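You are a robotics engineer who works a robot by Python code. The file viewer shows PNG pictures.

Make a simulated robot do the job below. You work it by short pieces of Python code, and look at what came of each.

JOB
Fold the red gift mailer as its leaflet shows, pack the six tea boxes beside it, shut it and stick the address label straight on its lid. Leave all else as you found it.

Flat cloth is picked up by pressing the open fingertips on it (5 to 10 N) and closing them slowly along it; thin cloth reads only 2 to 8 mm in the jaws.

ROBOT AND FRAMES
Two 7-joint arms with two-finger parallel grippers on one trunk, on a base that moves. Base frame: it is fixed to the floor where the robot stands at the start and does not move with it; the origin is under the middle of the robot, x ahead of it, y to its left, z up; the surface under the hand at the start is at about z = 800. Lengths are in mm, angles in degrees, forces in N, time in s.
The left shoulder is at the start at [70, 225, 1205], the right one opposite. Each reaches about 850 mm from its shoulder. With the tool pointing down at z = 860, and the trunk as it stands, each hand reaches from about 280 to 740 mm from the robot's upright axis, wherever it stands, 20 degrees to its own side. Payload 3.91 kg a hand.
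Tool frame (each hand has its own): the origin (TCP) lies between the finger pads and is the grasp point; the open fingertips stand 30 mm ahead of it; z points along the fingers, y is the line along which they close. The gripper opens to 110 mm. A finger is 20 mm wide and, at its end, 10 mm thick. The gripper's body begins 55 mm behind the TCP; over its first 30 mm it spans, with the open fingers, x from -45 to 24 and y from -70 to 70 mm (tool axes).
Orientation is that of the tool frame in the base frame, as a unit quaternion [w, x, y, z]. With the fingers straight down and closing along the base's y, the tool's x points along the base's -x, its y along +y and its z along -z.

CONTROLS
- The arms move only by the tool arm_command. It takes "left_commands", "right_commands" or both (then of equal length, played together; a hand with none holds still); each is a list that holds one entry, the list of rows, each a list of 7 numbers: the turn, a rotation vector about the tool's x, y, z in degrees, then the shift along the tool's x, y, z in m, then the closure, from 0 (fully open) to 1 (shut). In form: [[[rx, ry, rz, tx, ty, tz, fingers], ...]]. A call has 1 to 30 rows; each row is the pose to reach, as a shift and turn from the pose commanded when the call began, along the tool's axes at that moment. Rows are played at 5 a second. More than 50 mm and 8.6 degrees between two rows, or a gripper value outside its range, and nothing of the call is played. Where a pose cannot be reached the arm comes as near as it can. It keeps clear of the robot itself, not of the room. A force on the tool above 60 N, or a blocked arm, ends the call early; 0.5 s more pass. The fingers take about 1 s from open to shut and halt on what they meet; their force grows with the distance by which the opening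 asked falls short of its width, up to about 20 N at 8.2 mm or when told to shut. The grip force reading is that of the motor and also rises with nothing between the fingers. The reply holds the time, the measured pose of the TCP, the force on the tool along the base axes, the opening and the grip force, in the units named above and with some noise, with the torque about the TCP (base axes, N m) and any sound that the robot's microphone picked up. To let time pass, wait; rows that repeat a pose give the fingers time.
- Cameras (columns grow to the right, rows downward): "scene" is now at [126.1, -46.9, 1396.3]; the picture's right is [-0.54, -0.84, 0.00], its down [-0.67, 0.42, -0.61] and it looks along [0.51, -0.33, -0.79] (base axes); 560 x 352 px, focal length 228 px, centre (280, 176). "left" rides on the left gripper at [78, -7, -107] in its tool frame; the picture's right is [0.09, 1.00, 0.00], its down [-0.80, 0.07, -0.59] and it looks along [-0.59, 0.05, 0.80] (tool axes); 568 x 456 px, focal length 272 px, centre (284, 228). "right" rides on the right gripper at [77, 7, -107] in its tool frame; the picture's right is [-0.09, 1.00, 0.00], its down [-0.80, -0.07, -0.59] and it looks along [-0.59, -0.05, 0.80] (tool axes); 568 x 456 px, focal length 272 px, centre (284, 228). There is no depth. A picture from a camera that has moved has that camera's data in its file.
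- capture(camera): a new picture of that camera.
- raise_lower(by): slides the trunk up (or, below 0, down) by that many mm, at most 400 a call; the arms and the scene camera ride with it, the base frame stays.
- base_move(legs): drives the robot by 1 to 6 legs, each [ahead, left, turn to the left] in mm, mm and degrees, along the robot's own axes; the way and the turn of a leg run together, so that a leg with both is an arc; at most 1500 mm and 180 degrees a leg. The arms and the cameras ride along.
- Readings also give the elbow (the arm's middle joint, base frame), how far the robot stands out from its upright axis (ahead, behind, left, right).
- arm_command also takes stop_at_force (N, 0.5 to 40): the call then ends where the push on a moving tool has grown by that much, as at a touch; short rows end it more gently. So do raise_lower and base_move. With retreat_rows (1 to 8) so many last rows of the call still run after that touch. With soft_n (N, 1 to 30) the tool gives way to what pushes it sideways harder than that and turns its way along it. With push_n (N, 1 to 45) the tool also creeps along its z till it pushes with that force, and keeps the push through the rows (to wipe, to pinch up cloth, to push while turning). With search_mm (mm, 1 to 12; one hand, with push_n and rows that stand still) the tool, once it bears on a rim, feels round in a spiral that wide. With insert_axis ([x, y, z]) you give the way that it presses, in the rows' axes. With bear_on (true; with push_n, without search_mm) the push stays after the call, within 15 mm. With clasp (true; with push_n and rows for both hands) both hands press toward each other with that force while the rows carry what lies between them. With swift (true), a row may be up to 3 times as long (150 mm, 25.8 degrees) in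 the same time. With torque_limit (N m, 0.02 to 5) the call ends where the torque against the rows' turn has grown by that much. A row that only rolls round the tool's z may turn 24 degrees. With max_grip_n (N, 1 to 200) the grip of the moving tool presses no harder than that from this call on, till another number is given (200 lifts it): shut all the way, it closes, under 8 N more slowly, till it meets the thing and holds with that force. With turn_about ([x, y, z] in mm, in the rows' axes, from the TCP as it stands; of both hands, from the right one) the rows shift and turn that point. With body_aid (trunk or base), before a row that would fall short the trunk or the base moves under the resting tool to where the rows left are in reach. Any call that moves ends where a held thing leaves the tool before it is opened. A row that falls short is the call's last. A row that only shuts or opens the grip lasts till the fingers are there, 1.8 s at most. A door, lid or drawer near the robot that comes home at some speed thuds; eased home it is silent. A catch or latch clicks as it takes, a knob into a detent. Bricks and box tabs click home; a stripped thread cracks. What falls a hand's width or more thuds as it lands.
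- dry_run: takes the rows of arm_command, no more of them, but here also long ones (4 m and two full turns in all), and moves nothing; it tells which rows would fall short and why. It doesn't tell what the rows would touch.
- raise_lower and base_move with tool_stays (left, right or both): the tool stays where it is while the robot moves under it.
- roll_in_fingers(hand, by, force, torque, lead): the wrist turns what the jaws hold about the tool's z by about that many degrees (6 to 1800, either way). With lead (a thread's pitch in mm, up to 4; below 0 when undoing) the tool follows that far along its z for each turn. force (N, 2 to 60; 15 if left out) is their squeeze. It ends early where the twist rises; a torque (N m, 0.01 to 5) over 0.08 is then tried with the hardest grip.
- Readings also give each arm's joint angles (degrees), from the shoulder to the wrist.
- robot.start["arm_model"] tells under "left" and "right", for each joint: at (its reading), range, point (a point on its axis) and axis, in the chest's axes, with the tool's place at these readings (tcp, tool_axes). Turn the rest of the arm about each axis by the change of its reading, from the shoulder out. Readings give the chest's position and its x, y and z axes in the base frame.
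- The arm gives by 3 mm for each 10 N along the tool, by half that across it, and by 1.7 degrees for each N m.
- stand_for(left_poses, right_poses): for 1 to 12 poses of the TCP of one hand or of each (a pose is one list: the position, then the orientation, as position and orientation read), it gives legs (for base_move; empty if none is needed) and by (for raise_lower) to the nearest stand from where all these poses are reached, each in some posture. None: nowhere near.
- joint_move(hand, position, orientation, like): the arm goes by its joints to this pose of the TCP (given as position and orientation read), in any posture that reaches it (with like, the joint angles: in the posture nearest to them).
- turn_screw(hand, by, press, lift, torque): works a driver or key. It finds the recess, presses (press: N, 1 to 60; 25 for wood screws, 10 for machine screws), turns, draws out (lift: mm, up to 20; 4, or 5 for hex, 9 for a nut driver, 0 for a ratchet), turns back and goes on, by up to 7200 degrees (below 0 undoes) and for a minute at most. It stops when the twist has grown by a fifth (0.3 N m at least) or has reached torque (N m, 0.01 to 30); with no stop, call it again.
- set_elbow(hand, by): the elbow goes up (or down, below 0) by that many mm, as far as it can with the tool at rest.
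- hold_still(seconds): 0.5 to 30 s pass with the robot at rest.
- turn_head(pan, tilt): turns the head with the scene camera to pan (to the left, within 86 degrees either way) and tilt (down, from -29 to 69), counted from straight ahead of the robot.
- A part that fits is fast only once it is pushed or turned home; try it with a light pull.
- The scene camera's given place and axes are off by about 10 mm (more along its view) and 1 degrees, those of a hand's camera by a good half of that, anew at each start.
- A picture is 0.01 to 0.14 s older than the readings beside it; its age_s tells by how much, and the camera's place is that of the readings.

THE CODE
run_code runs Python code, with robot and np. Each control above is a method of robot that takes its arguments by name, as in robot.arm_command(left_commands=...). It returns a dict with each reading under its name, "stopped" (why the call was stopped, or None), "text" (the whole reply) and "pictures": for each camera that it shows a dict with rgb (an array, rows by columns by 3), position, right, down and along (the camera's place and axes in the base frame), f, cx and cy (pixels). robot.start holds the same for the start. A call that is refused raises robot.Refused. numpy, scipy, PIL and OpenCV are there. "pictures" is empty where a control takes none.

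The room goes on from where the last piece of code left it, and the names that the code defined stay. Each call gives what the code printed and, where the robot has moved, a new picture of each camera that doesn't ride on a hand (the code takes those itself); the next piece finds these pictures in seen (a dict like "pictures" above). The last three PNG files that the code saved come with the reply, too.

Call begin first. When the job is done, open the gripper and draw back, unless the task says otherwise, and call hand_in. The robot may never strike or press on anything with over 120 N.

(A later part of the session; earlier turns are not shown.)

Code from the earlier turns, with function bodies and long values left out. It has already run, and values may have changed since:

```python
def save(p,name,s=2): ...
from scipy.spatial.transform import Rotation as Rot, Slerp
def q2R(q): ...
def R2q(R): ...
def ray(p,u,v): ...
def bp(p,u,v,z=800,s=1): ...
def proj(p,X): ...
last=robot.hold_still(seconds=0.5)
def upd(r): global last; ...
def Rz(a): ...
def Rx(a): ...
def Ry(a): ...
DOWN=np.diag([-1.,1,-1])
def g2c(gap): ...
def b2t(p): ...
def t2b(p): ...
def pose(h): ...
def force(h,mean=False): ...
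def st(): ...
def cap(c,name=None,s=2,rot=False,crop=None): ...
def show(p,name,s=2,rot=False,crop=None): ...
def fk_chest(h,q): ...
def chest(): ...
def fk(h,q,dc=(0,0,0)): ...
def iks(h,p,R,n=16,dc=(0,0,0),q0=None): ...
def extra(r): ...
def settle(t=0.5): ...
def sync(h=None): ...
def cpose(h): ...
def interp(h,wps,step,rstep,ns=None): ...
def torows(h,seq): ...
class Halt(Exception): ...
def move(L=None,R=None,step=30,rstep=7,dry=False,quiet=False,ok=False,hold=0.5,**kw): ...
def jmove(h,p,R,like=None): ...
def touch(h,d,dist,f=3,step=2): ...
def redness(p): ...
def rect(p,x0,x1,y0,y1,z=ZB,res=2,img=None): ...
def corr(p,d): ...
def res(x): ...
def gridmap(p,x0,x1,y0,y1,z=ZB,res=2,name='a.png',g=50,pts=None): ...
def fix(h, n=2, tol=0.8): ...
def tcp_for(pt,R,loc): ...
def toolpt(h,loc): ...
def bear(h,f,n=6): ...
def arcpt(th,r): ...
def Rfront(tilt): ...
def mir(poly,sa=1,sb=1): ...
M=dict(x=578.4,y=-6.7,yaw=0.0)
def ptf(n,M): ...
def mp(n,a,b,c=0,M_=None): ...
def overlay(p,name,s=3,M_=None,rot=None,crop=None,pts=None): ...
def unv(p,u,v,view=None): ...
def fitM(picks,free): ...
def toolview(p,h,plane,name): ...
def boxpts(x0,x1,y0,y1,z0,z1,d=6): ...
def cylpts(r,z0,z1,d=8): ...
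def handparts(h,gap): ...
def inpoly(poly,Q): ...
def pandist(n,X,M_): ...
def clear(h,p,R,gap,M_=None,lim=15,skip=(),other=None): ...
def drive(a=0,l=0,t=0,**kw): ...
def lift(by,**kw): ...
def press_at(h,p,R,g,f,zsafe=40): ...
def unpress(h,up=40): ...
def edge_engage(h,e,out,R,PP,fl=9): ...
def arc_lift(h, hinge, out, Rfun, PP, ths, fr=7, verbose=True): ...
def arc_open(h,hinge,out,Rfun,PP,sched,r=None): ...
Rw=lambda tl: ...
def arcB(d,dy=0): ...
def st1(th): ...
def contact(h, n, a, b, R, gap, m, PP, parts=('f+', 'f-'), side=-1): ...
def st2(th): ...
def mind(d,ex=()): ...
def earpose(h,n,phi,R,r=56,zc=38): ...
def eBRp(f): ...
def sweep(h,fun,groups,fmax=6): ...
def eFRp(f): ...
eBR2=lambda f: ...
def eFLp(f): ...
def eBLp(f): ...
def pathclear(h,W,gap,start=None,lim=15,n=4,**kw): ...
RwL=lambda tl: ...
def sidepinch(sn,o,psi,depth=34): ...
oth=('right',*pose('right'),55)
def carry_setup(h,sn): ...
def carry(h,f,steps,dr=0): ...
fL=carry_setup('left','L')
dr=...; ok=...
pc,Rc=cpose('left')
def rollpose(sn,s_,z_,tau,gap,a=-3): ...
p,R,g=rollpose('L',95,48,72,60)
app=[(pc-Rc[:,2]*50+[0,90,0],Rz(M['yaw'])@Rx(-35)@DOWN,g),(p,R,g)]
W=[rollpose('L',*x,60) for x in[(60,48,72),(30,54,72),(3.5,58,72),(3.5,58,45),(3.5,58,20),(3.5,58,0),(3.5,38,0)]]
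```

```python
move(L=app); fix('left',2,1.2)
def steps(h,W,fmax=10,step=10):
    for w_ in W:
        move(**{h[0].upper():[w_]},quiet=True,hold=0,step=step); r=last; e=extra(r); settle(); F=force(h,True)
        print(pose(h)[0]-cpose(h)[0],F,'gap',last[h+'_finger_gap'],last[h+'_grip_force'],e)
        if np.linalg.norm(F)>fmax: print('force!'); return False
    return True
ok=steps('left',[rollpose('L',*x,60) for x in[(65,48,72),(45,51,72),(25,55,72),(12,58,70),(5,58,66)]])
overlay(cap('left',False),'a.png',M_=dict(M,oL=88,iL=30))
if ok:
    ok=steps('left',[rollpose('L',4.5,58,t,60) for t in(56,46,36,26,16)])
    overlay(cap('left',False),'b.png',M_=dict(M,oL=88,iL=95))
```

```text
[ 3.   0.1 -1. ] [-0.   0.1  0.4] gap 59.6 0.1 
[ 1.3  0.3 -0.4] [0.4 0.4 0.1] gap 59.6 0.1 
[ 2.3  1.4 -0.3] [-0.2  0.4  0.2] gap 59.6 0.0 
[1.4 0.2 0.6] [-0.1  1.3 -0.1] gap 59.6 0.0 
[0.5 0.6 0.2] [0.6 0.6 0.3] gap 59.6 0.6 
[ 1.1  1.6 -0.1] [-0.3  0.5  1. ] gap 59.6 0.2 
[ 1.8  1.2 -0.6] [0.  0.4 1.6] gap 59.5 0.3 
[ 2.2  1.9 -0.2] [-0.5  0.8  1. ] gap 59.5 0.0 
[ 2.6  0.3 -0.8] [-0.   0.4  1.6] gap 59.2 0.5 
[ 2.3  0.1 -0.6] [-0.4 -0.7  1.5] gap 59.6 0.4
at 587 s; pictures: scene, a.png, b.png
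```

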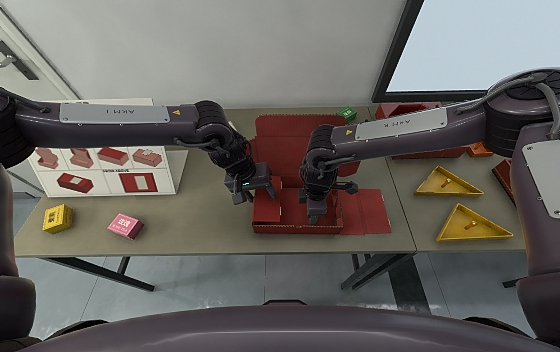

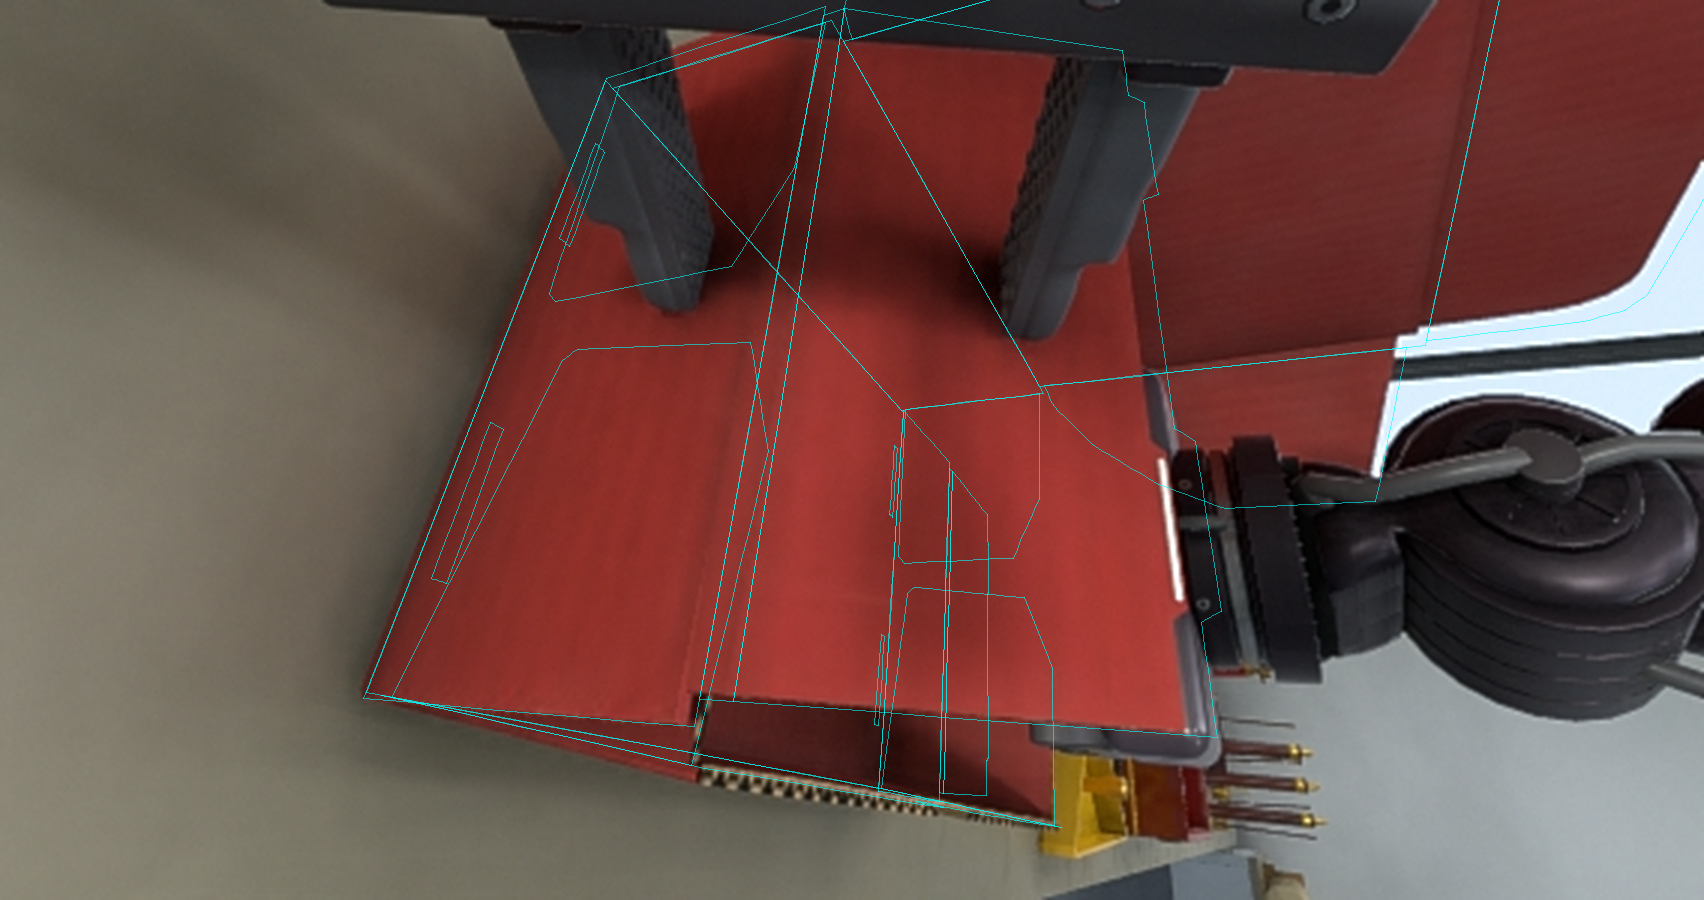

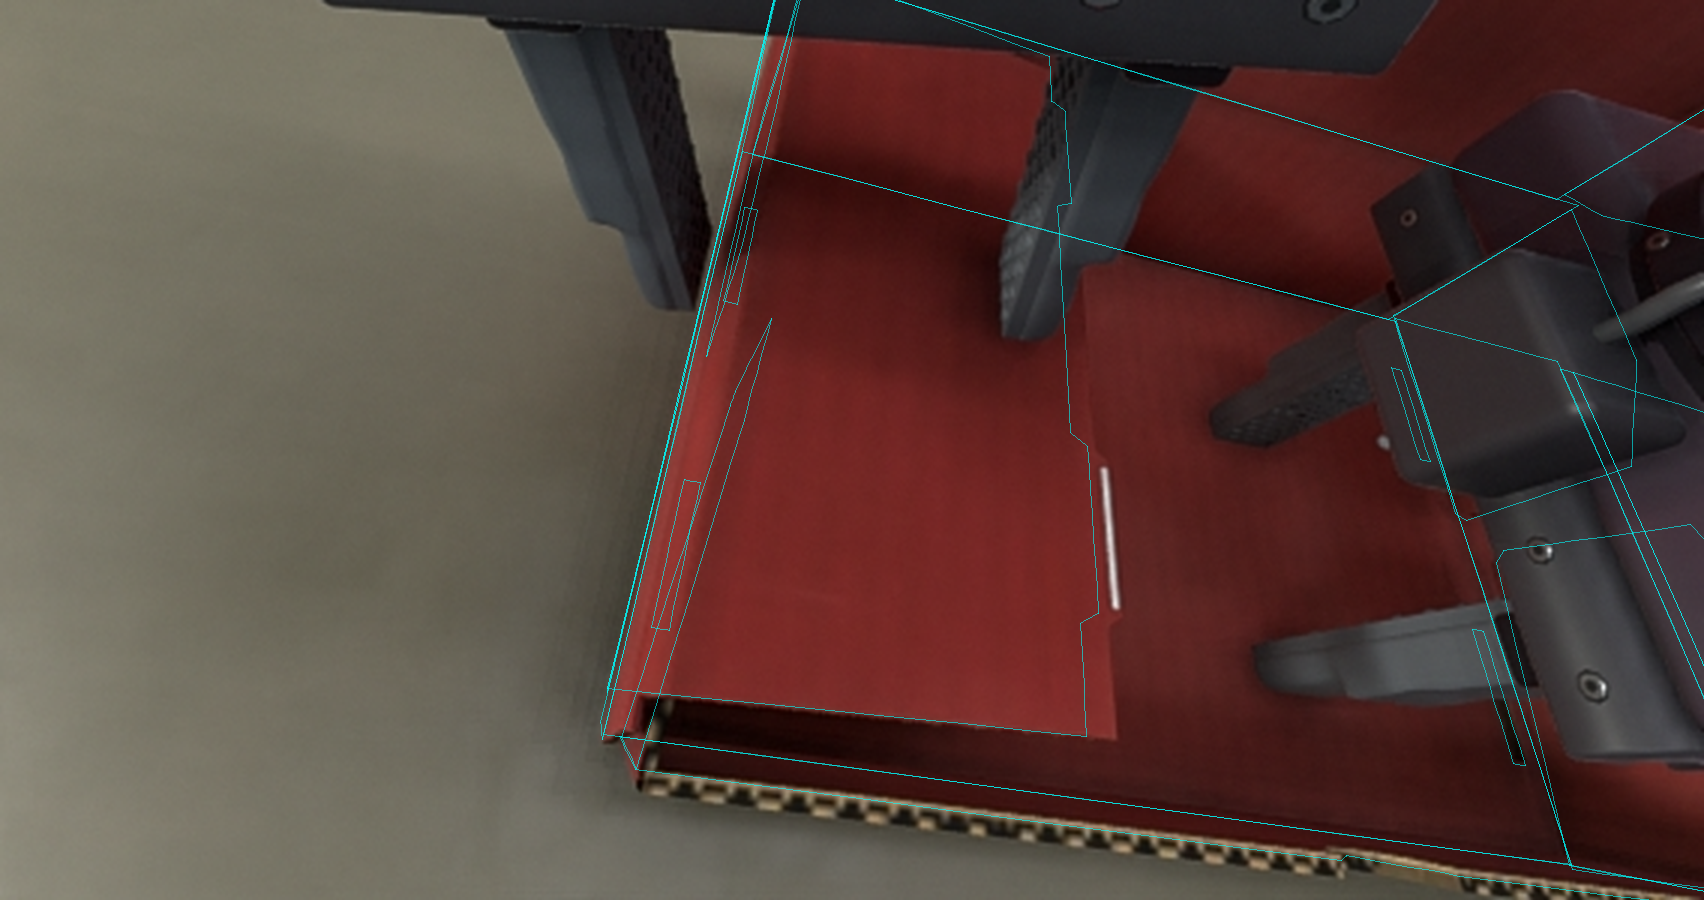

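```python
ok=steps('left',[rollpose('L',3.5,z,t,60) for z,t in((58,8),(58,0),(50,0),(43,0),(37,0))])
overlay(cap('left',False),'a.png',M_=dict(M,oL=90,sL=63,iL=63))
if ok:
    ok=steps('left',[rollpose('L',3.0,z,0,g) for z,g in((34,50),(31,40),(28,31))],fmax=12,step=4)
    overlay(cap('left',False),'b.png',M_=dict(M,oL=90,sL=78,iL=78)); overlay(cap('right',False),'c.png',M_=dict(M,oL=90,sL=78,iL=78))
```

```text
[ 2.8 -0.5  0.3] [-0.  -0.1  1.3] gap 59.6 0.4 
[ 3.4 -0.3 -0.7] [-0.6 -0.3  1.6] gap 59.3 0.0 
[ 2.9 -0.2  1.5] [ 0.8 -1.   1.7] gap 59.3 0.3 
[2.8 0.2 1.6] [-0.1 -0.1  1.7] gap 59.7 0.1 
[ 2.7  0.4 -0.7] [-0.  -0.5  1.4] gap 59.8 0.1 
[ 1.9  1.9 -0.5] [ 0.4 -0.5  1.1] gap 50.1 1.2 
[ 1.2  1.4 -1.2] [-0.4 -1.1  1.5] gap 40.6 0.6 
[ 2.  -0.2 -0.2] [-1.  -1.2  1.2] gap 31.6 0.0
at 598 s; pictures: scene, a.png, b.png, c.png
```

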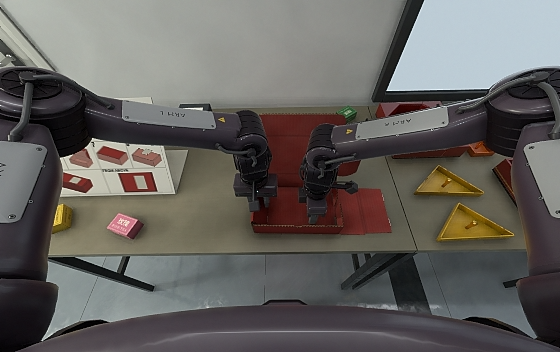

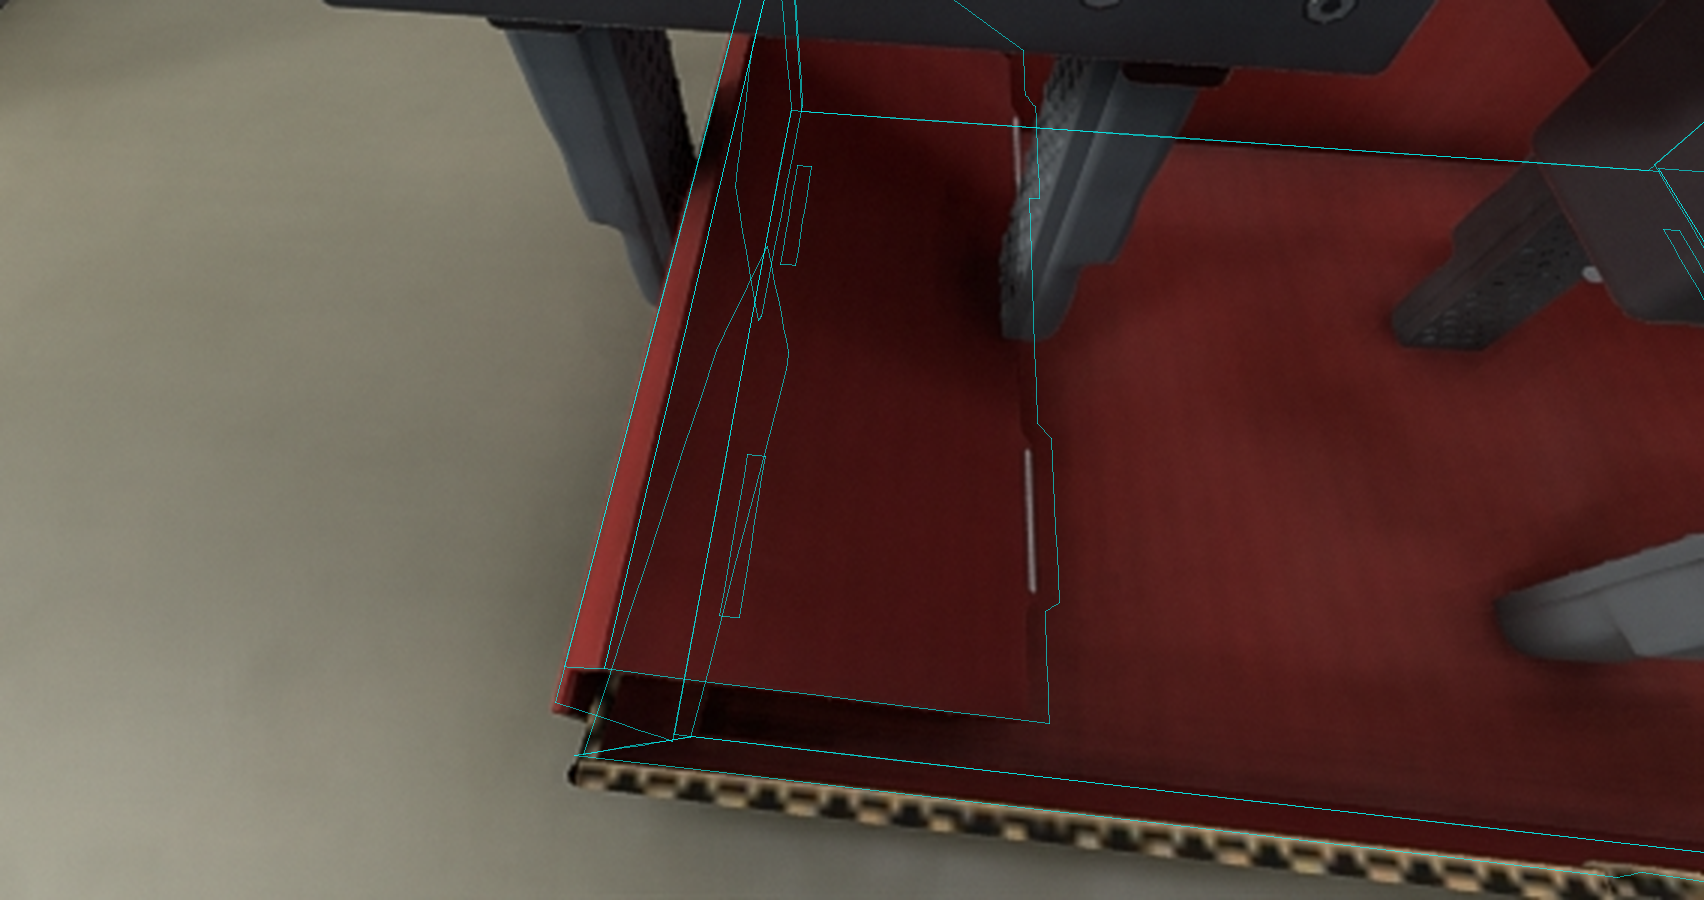

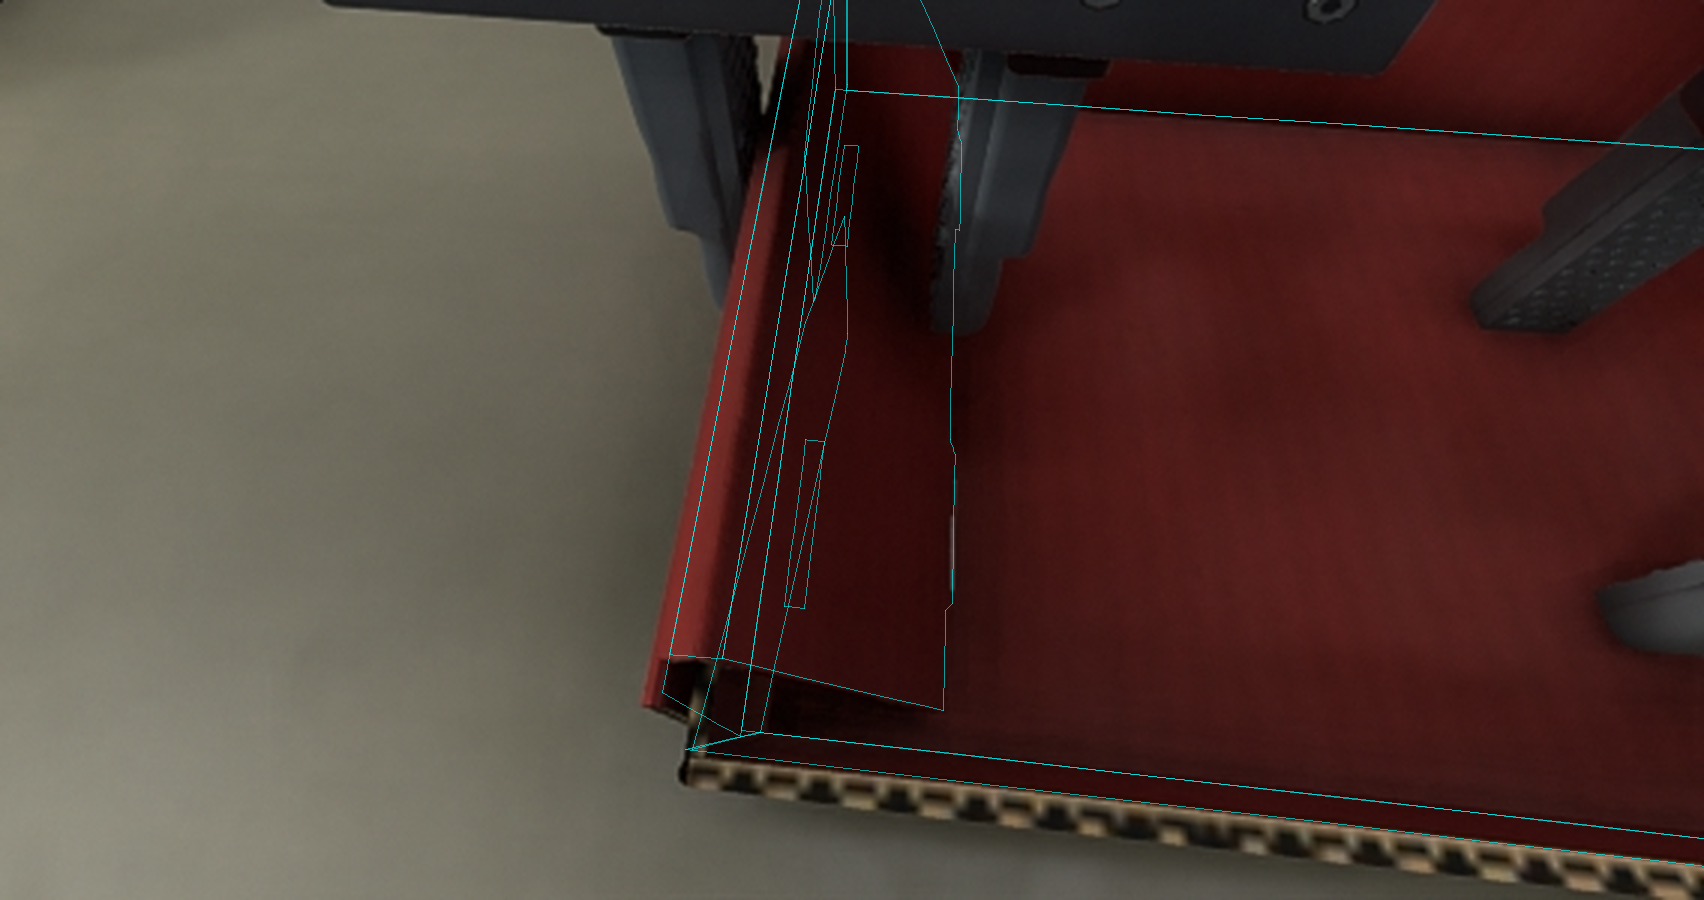

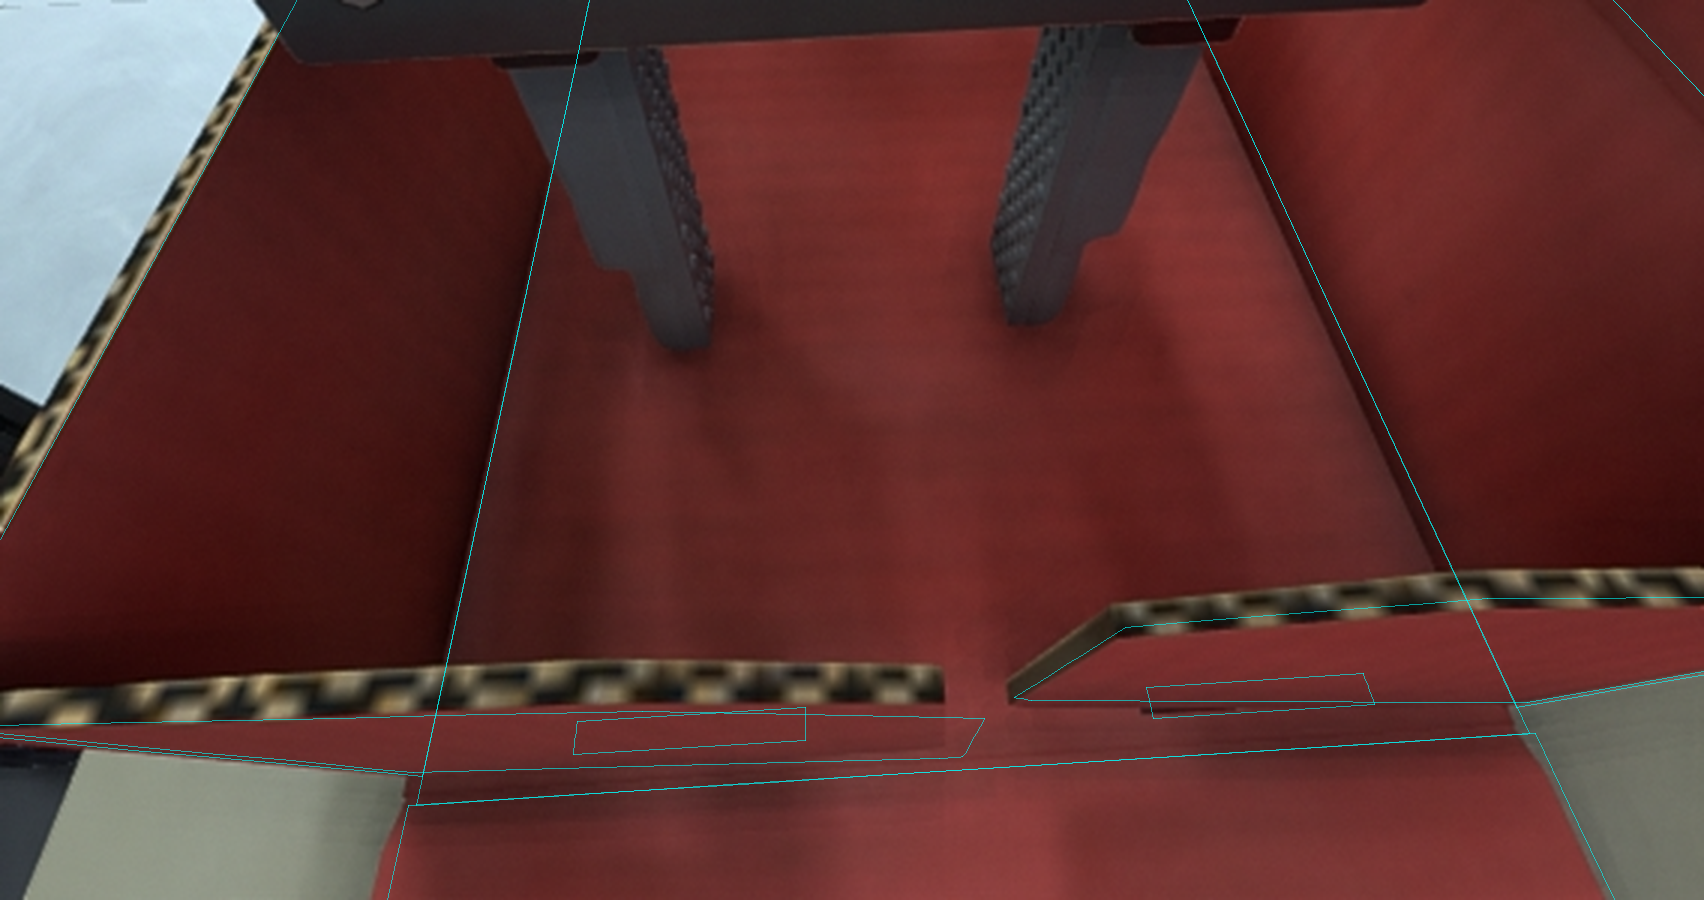

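```python
ok=steps('left',[rollpose('L',2.0,z,0,g) for z,g in((25,24),(22,18),(20,13))],fmax=12,step=4)
overlay(cap('left',False),'a.png',M_=dict(M,oL=90,sL=87,iL=87))
p,R,g=rollpose('L',1.5,20,0,8.6)
move(L=[(p,R,1.0),(p,R,1.0),(p,R,1.0),(p,R,1.0)]); st()
show(cap('left',False),'b.png',3,True,(0,0,568,300))
```

```text
[ 1.5  0.2 -1.3] [-0.1 -1.8  0.1] gap 23.9 0.7 
[ 3.1  1.5 -1. ] [-0.2 -1.9 -0.7] gap 18.7 0.9 
[ 1.9  1.5 -2.1] [-0.1 -3.7  0.5] gap 13.4 1.3 
  off target left [ 2.5 -0.3 -2. ] 0.4 F [ 0.4 -5.3 -0.2]
  left [440.5  75.7 850.5] z [  -0.    0. -100.] F [ 0.4 -5.3 -0.2] gap 8.7 gf 19.4 q [  94.   21. -119.   96.  -62.    1.  163.]
  right [423.3 -90.7 833.6] z [   0.    0. -100.] F [-2.  -0.8 28.1] gap 55.0 gf 0.2 q [  93.   22. -121.   98.  -59.   -2.   75.]
at 603 s; pictures: scene, a.png, b.png
```

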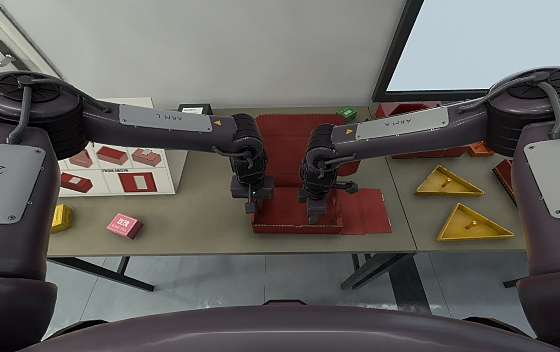

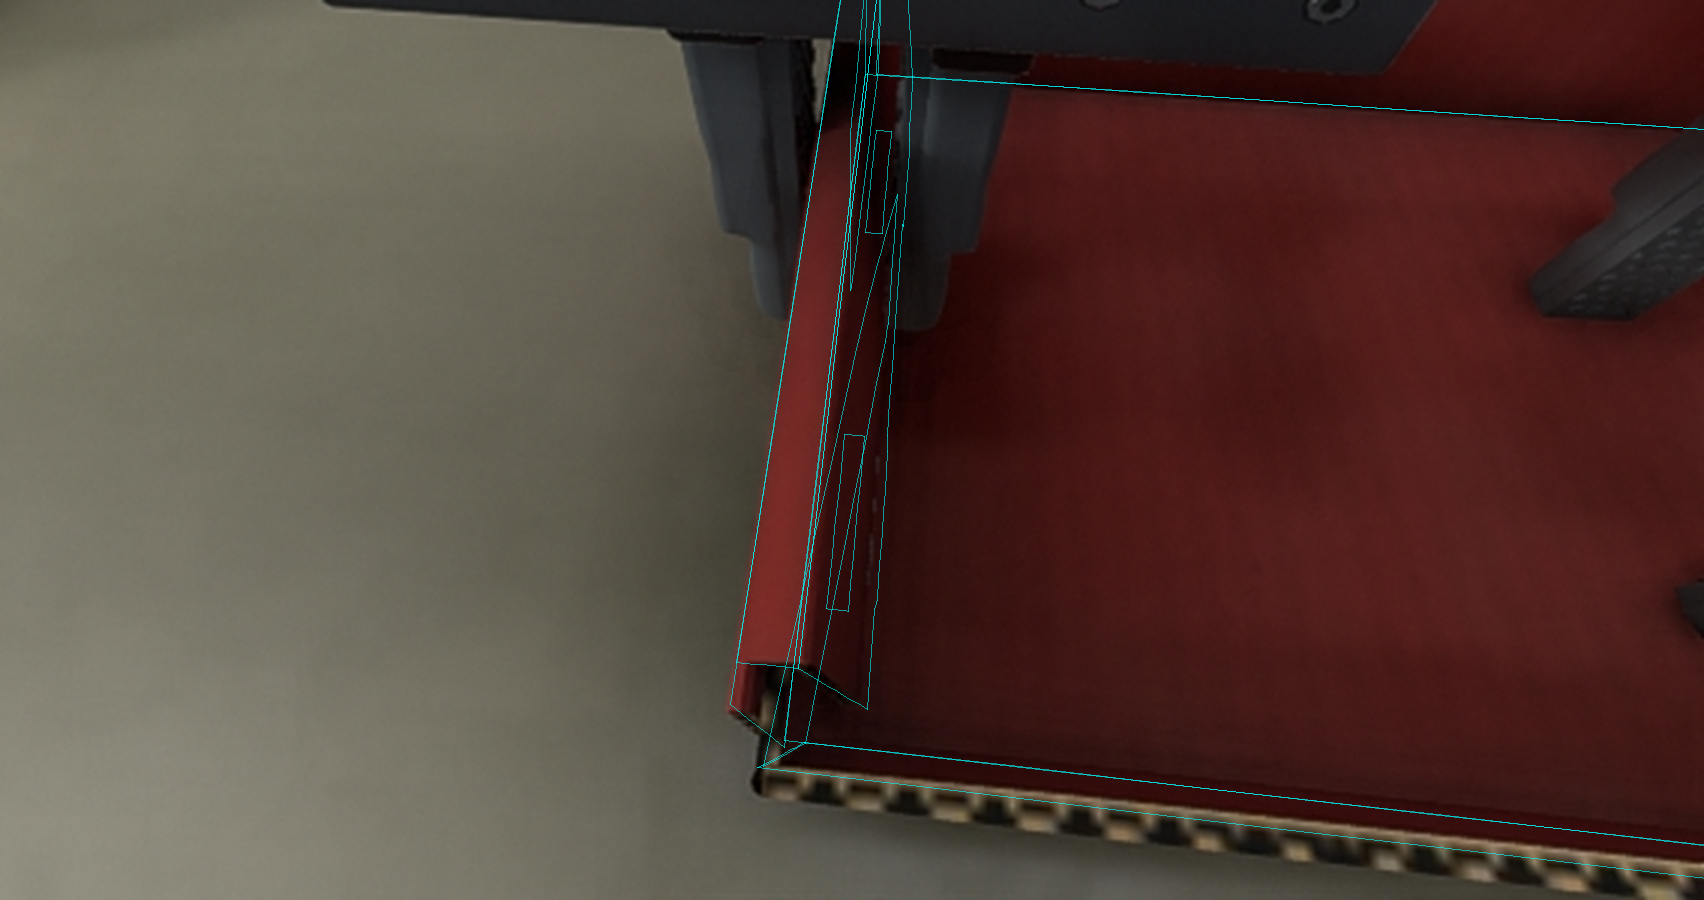

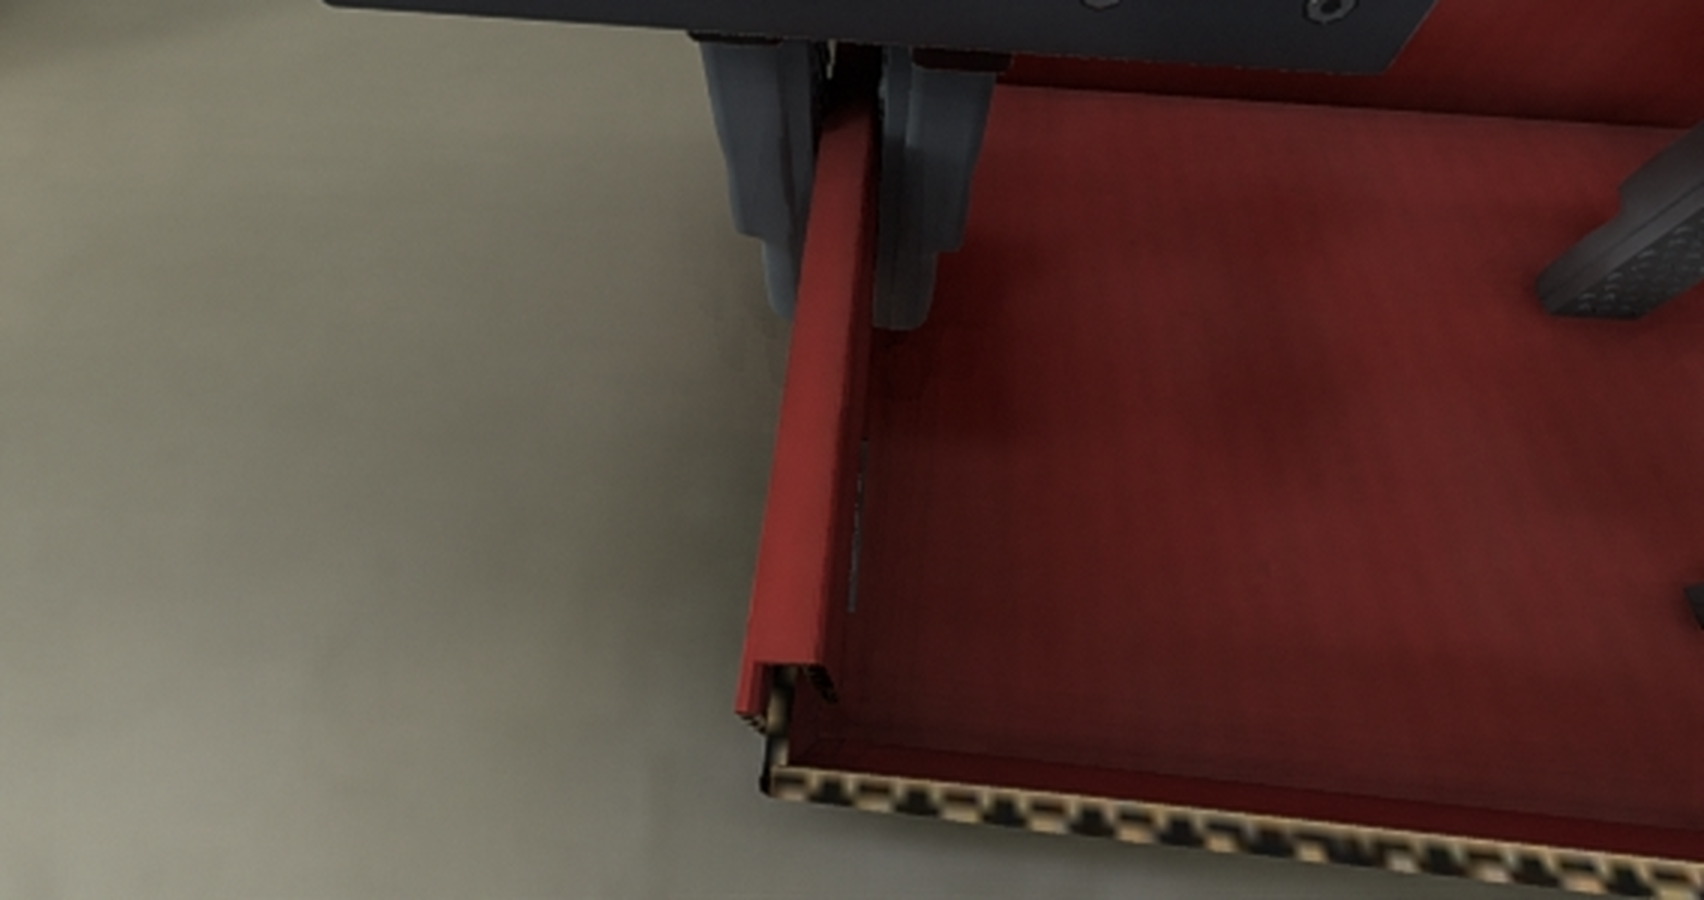

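```python
LOG=[]
def upd(r):
    global last
    if r.get('left_position') is not None: last=r
    for l in r['text'].split('\n'):
        if any(k in l.lower() for k in('sound','click','thud','microph','heard','crack')): LOG.append(l); print('  ** ',l)
    return r
p,R=cpose('left')
move(L=[(p+[0,1,0],R,g2c(16))]*3); print(last['text'])
show(cap('left',False),'a.png',5,True,(170,0,400,280))
move(L=[(p+[0,1,0],R,g2c(30))]*3); st()
show(cap('left',False),'b.png',5,True,(170,0,400,280))
```

```text
off target left [ 1.4  1.2 -3. ] 0.4 F [-0.2 -1.8 -0.7]
clock: 604.3
left_position: [380.7, -227.6, 849.5]
left_orientation: [-0.003, 0.211, 0.978, 0.001]
left_ft_force: [-1.0, -1.6, -1.4]
left_mean force: [-0.91, -1.6, -0.72]
left_wrist_torque: [-0.07, 0.01, 0.02]
left_finger_gap: 15.9
left_grip_force: 1.1
left_joint angles: [93.8, 21.0, -119.3, 95.7, -62.0, 1.0, 162.4]
left_elbow: [386.2, 21.9, 1244.7]
right_position: [301.0, -377.4, 833.6]
right_orientation: [0.002, -0.553, 0.833, 0.0]
right_ft_force: [-1.3, -0.3, 26.8]
right_mean force: [-2.32, -0.11, 28.01]
right_still pressing with: 28
right_wrist_torque: [0.04, 0.18, 0.0]
right_finger_gap: 55.0
right_grip_force: 0.8
right_joint angles: [92.6, 21.9, -121.4, 98.3, -59.4, -2.0, 75.2]
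right_elbow: [139.6, -562.6, 1242.1]
trunk travel left (down, up): [-739.0, 201.0]
robot x, y, heading: [-63.6, -128.6, -22.8]
stands out: [498.0, 265.0, 391.0, 395.0]
chest position: [-61.8, -130.5, 1240.5]
chest axes: [[0.9221, -0.387, -0.0018], [0.387, 0.9221, 0.0001], [0.0017, -0.0008, 1.0]]
head pan, tilt: [0.0, 54.9]
  off target left [ 1.4  1.1 -2.9] 0.3 F [ 0.1 -1.1  0.3]
  left [439.4  78.1 849.6] z [  -0.   -0. -100.] F [ 0.1 -1.1  0.3] gap 30.8 gf 0.7 q [  94.   21. -119.   96.  -62.    1.  162.]
  right [423.4 -90.7 833.6] z [   0.    0. -100.] F [-1.5 -1.6 28.2] gap 55.0 gf 0.1 q [  93.   22. -121.   98.  -59.   -2.   75.]
at 606 s; pictures: scene, a.png, b.png
```

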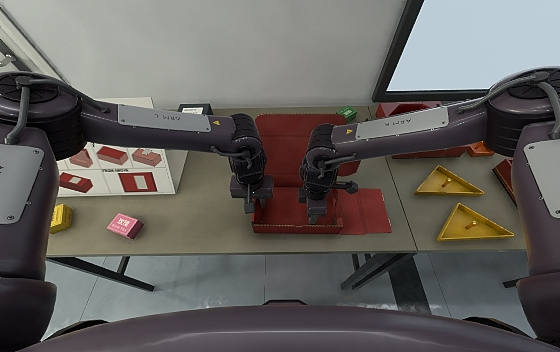

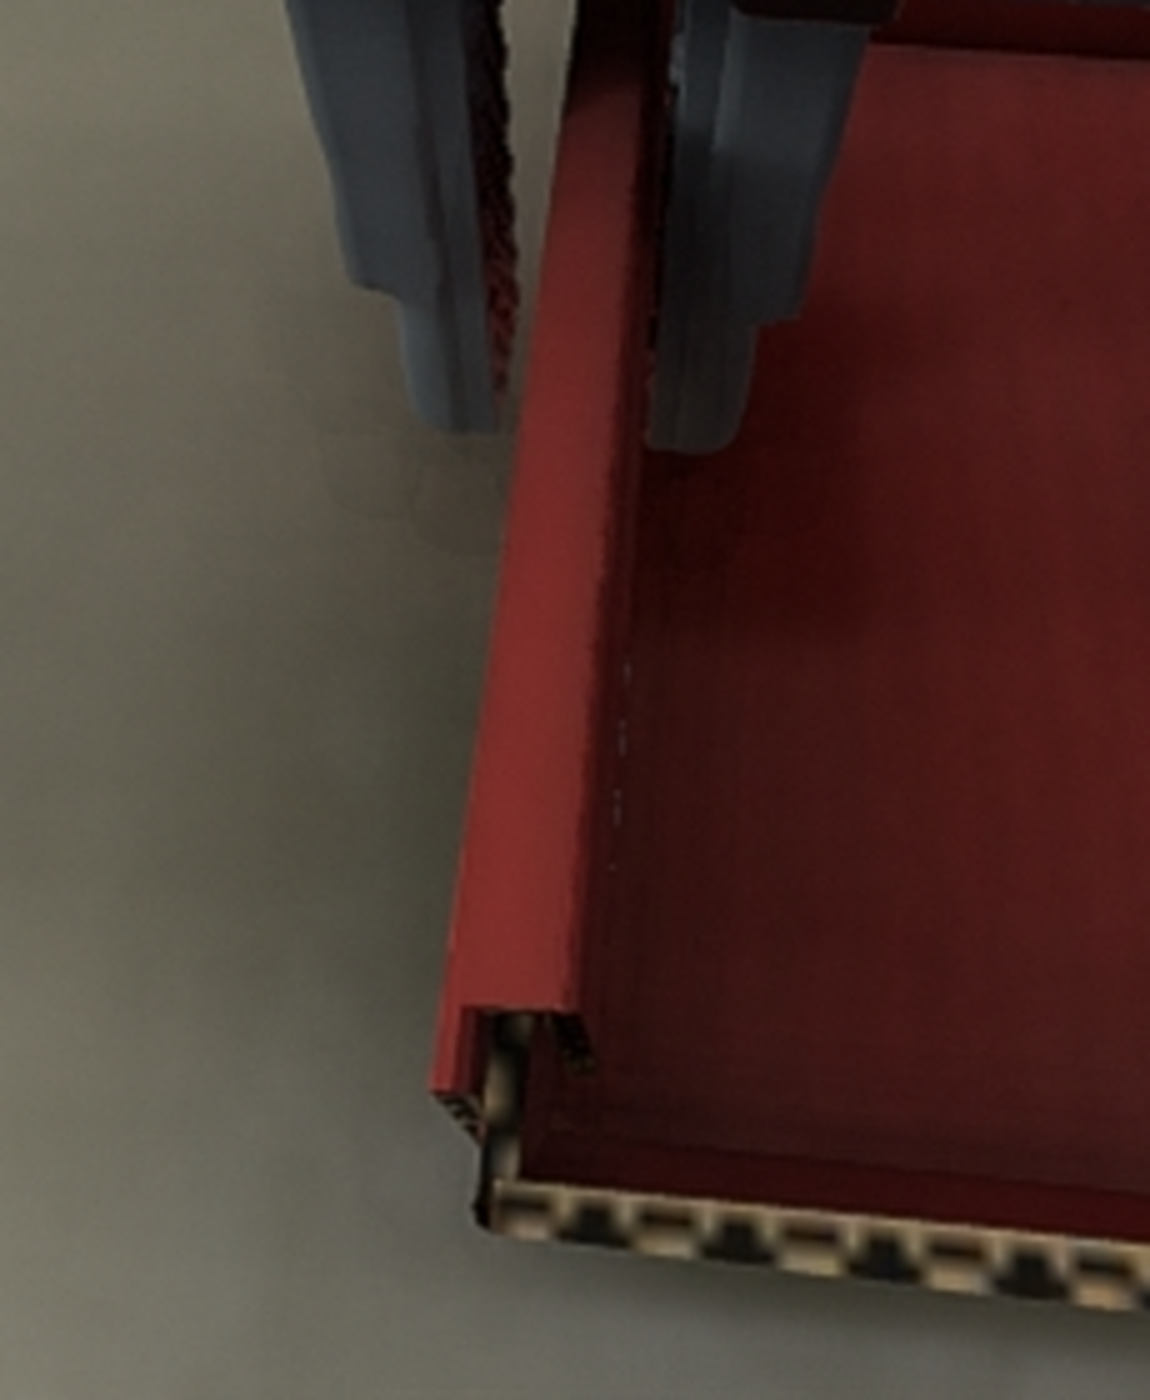

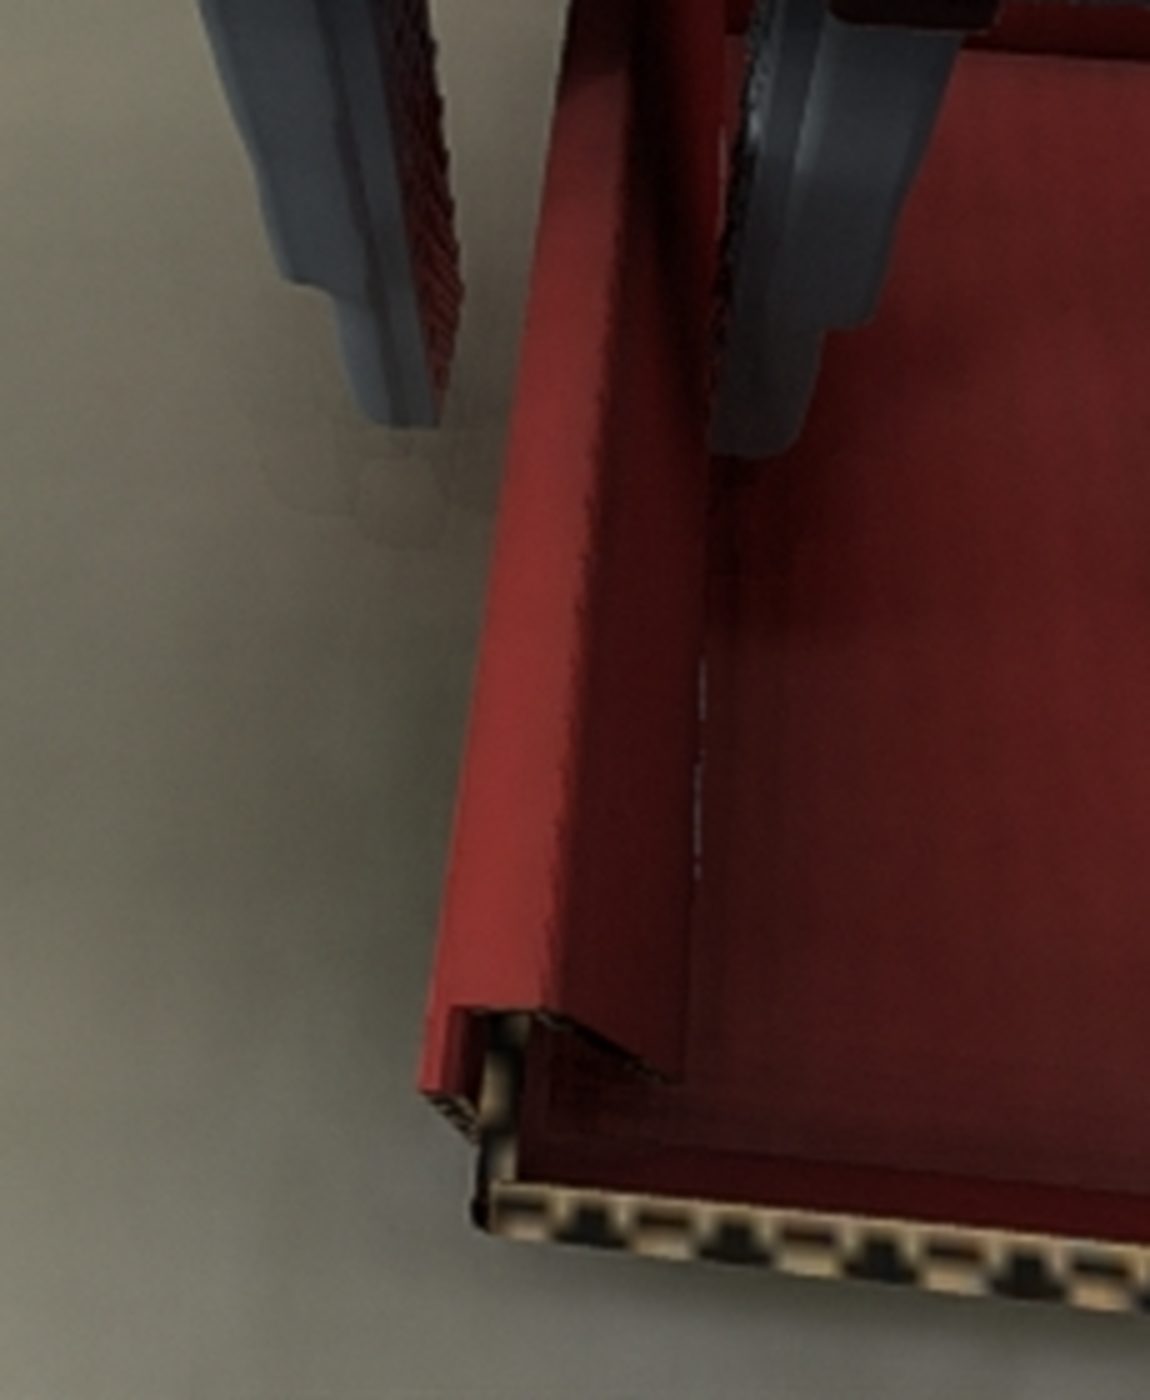

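```python
ok=steps('left',[rollpose('L',*x) for x in((7,20,0,24),(4,16,0,18),(3,12,0,14))],fmax=12,step=4)
p,R,g=rollpose('L',1.5,11,0,8.6)
move(L=[(p,R,1.0)]*4); st()
for i in range(4):
    p,R=cpose('left'); move(L=[(p+[0,0,-1.2],R)],quiet=True); print(pose('left')[0],force('left',True),last['left_finger_gap'])
    if force('left',True)[2]>14: break
show(cap('left',False),'a.png',5,True,(170,0,400,280))
```

```text
[ 1.5  1.2 -1.8] [-0.4 -1.2 -0. ] gap 24.8 0.3 
[ 2.   0.5 -2.2] [-0.  -1.1  0. ] gap 17.8 0.7 
[ 2.1  1.3 -0.8] [-0.4 -2.3 -0.3] gap 14.7 1.6 
  left [438.9  74.9 842.4] z [  -0.    1. -100.] F [-0.5 -3.2  0.7] gap 8.9 gf 19.7 q [  90.   21. -116.   94.  -64.   -2.  161.]
  right [423.4 -90.7 833.6] z [   0.    0. -100.] F [-2.4 -0.5 27.8] gap 55.0 gf 0.1 q [  92.   22. -122.   98.  -59.   -2.   75.]
[438.9  74.9 842.4] [-0.8 -2.9  2.3] 8.9
[438.9  74.9 842.4] [-0.5 -2.6  4.9] 8.9
  off target left [ 0.9 -1.1  2.4] 0.4 F [-1.4 -2.1  7.5]
[438.9  74.9 842.3] [-1.4 -2.1  7.5] 8.9
  off target left [ 1.  -1.   3.6] 0.4 F [-1.8 -1.5  9.9]
[439.   75.  842.3] [-1.8 -1.5  9.9] 8.9
at 615 s; pictures: scene, a.png
```

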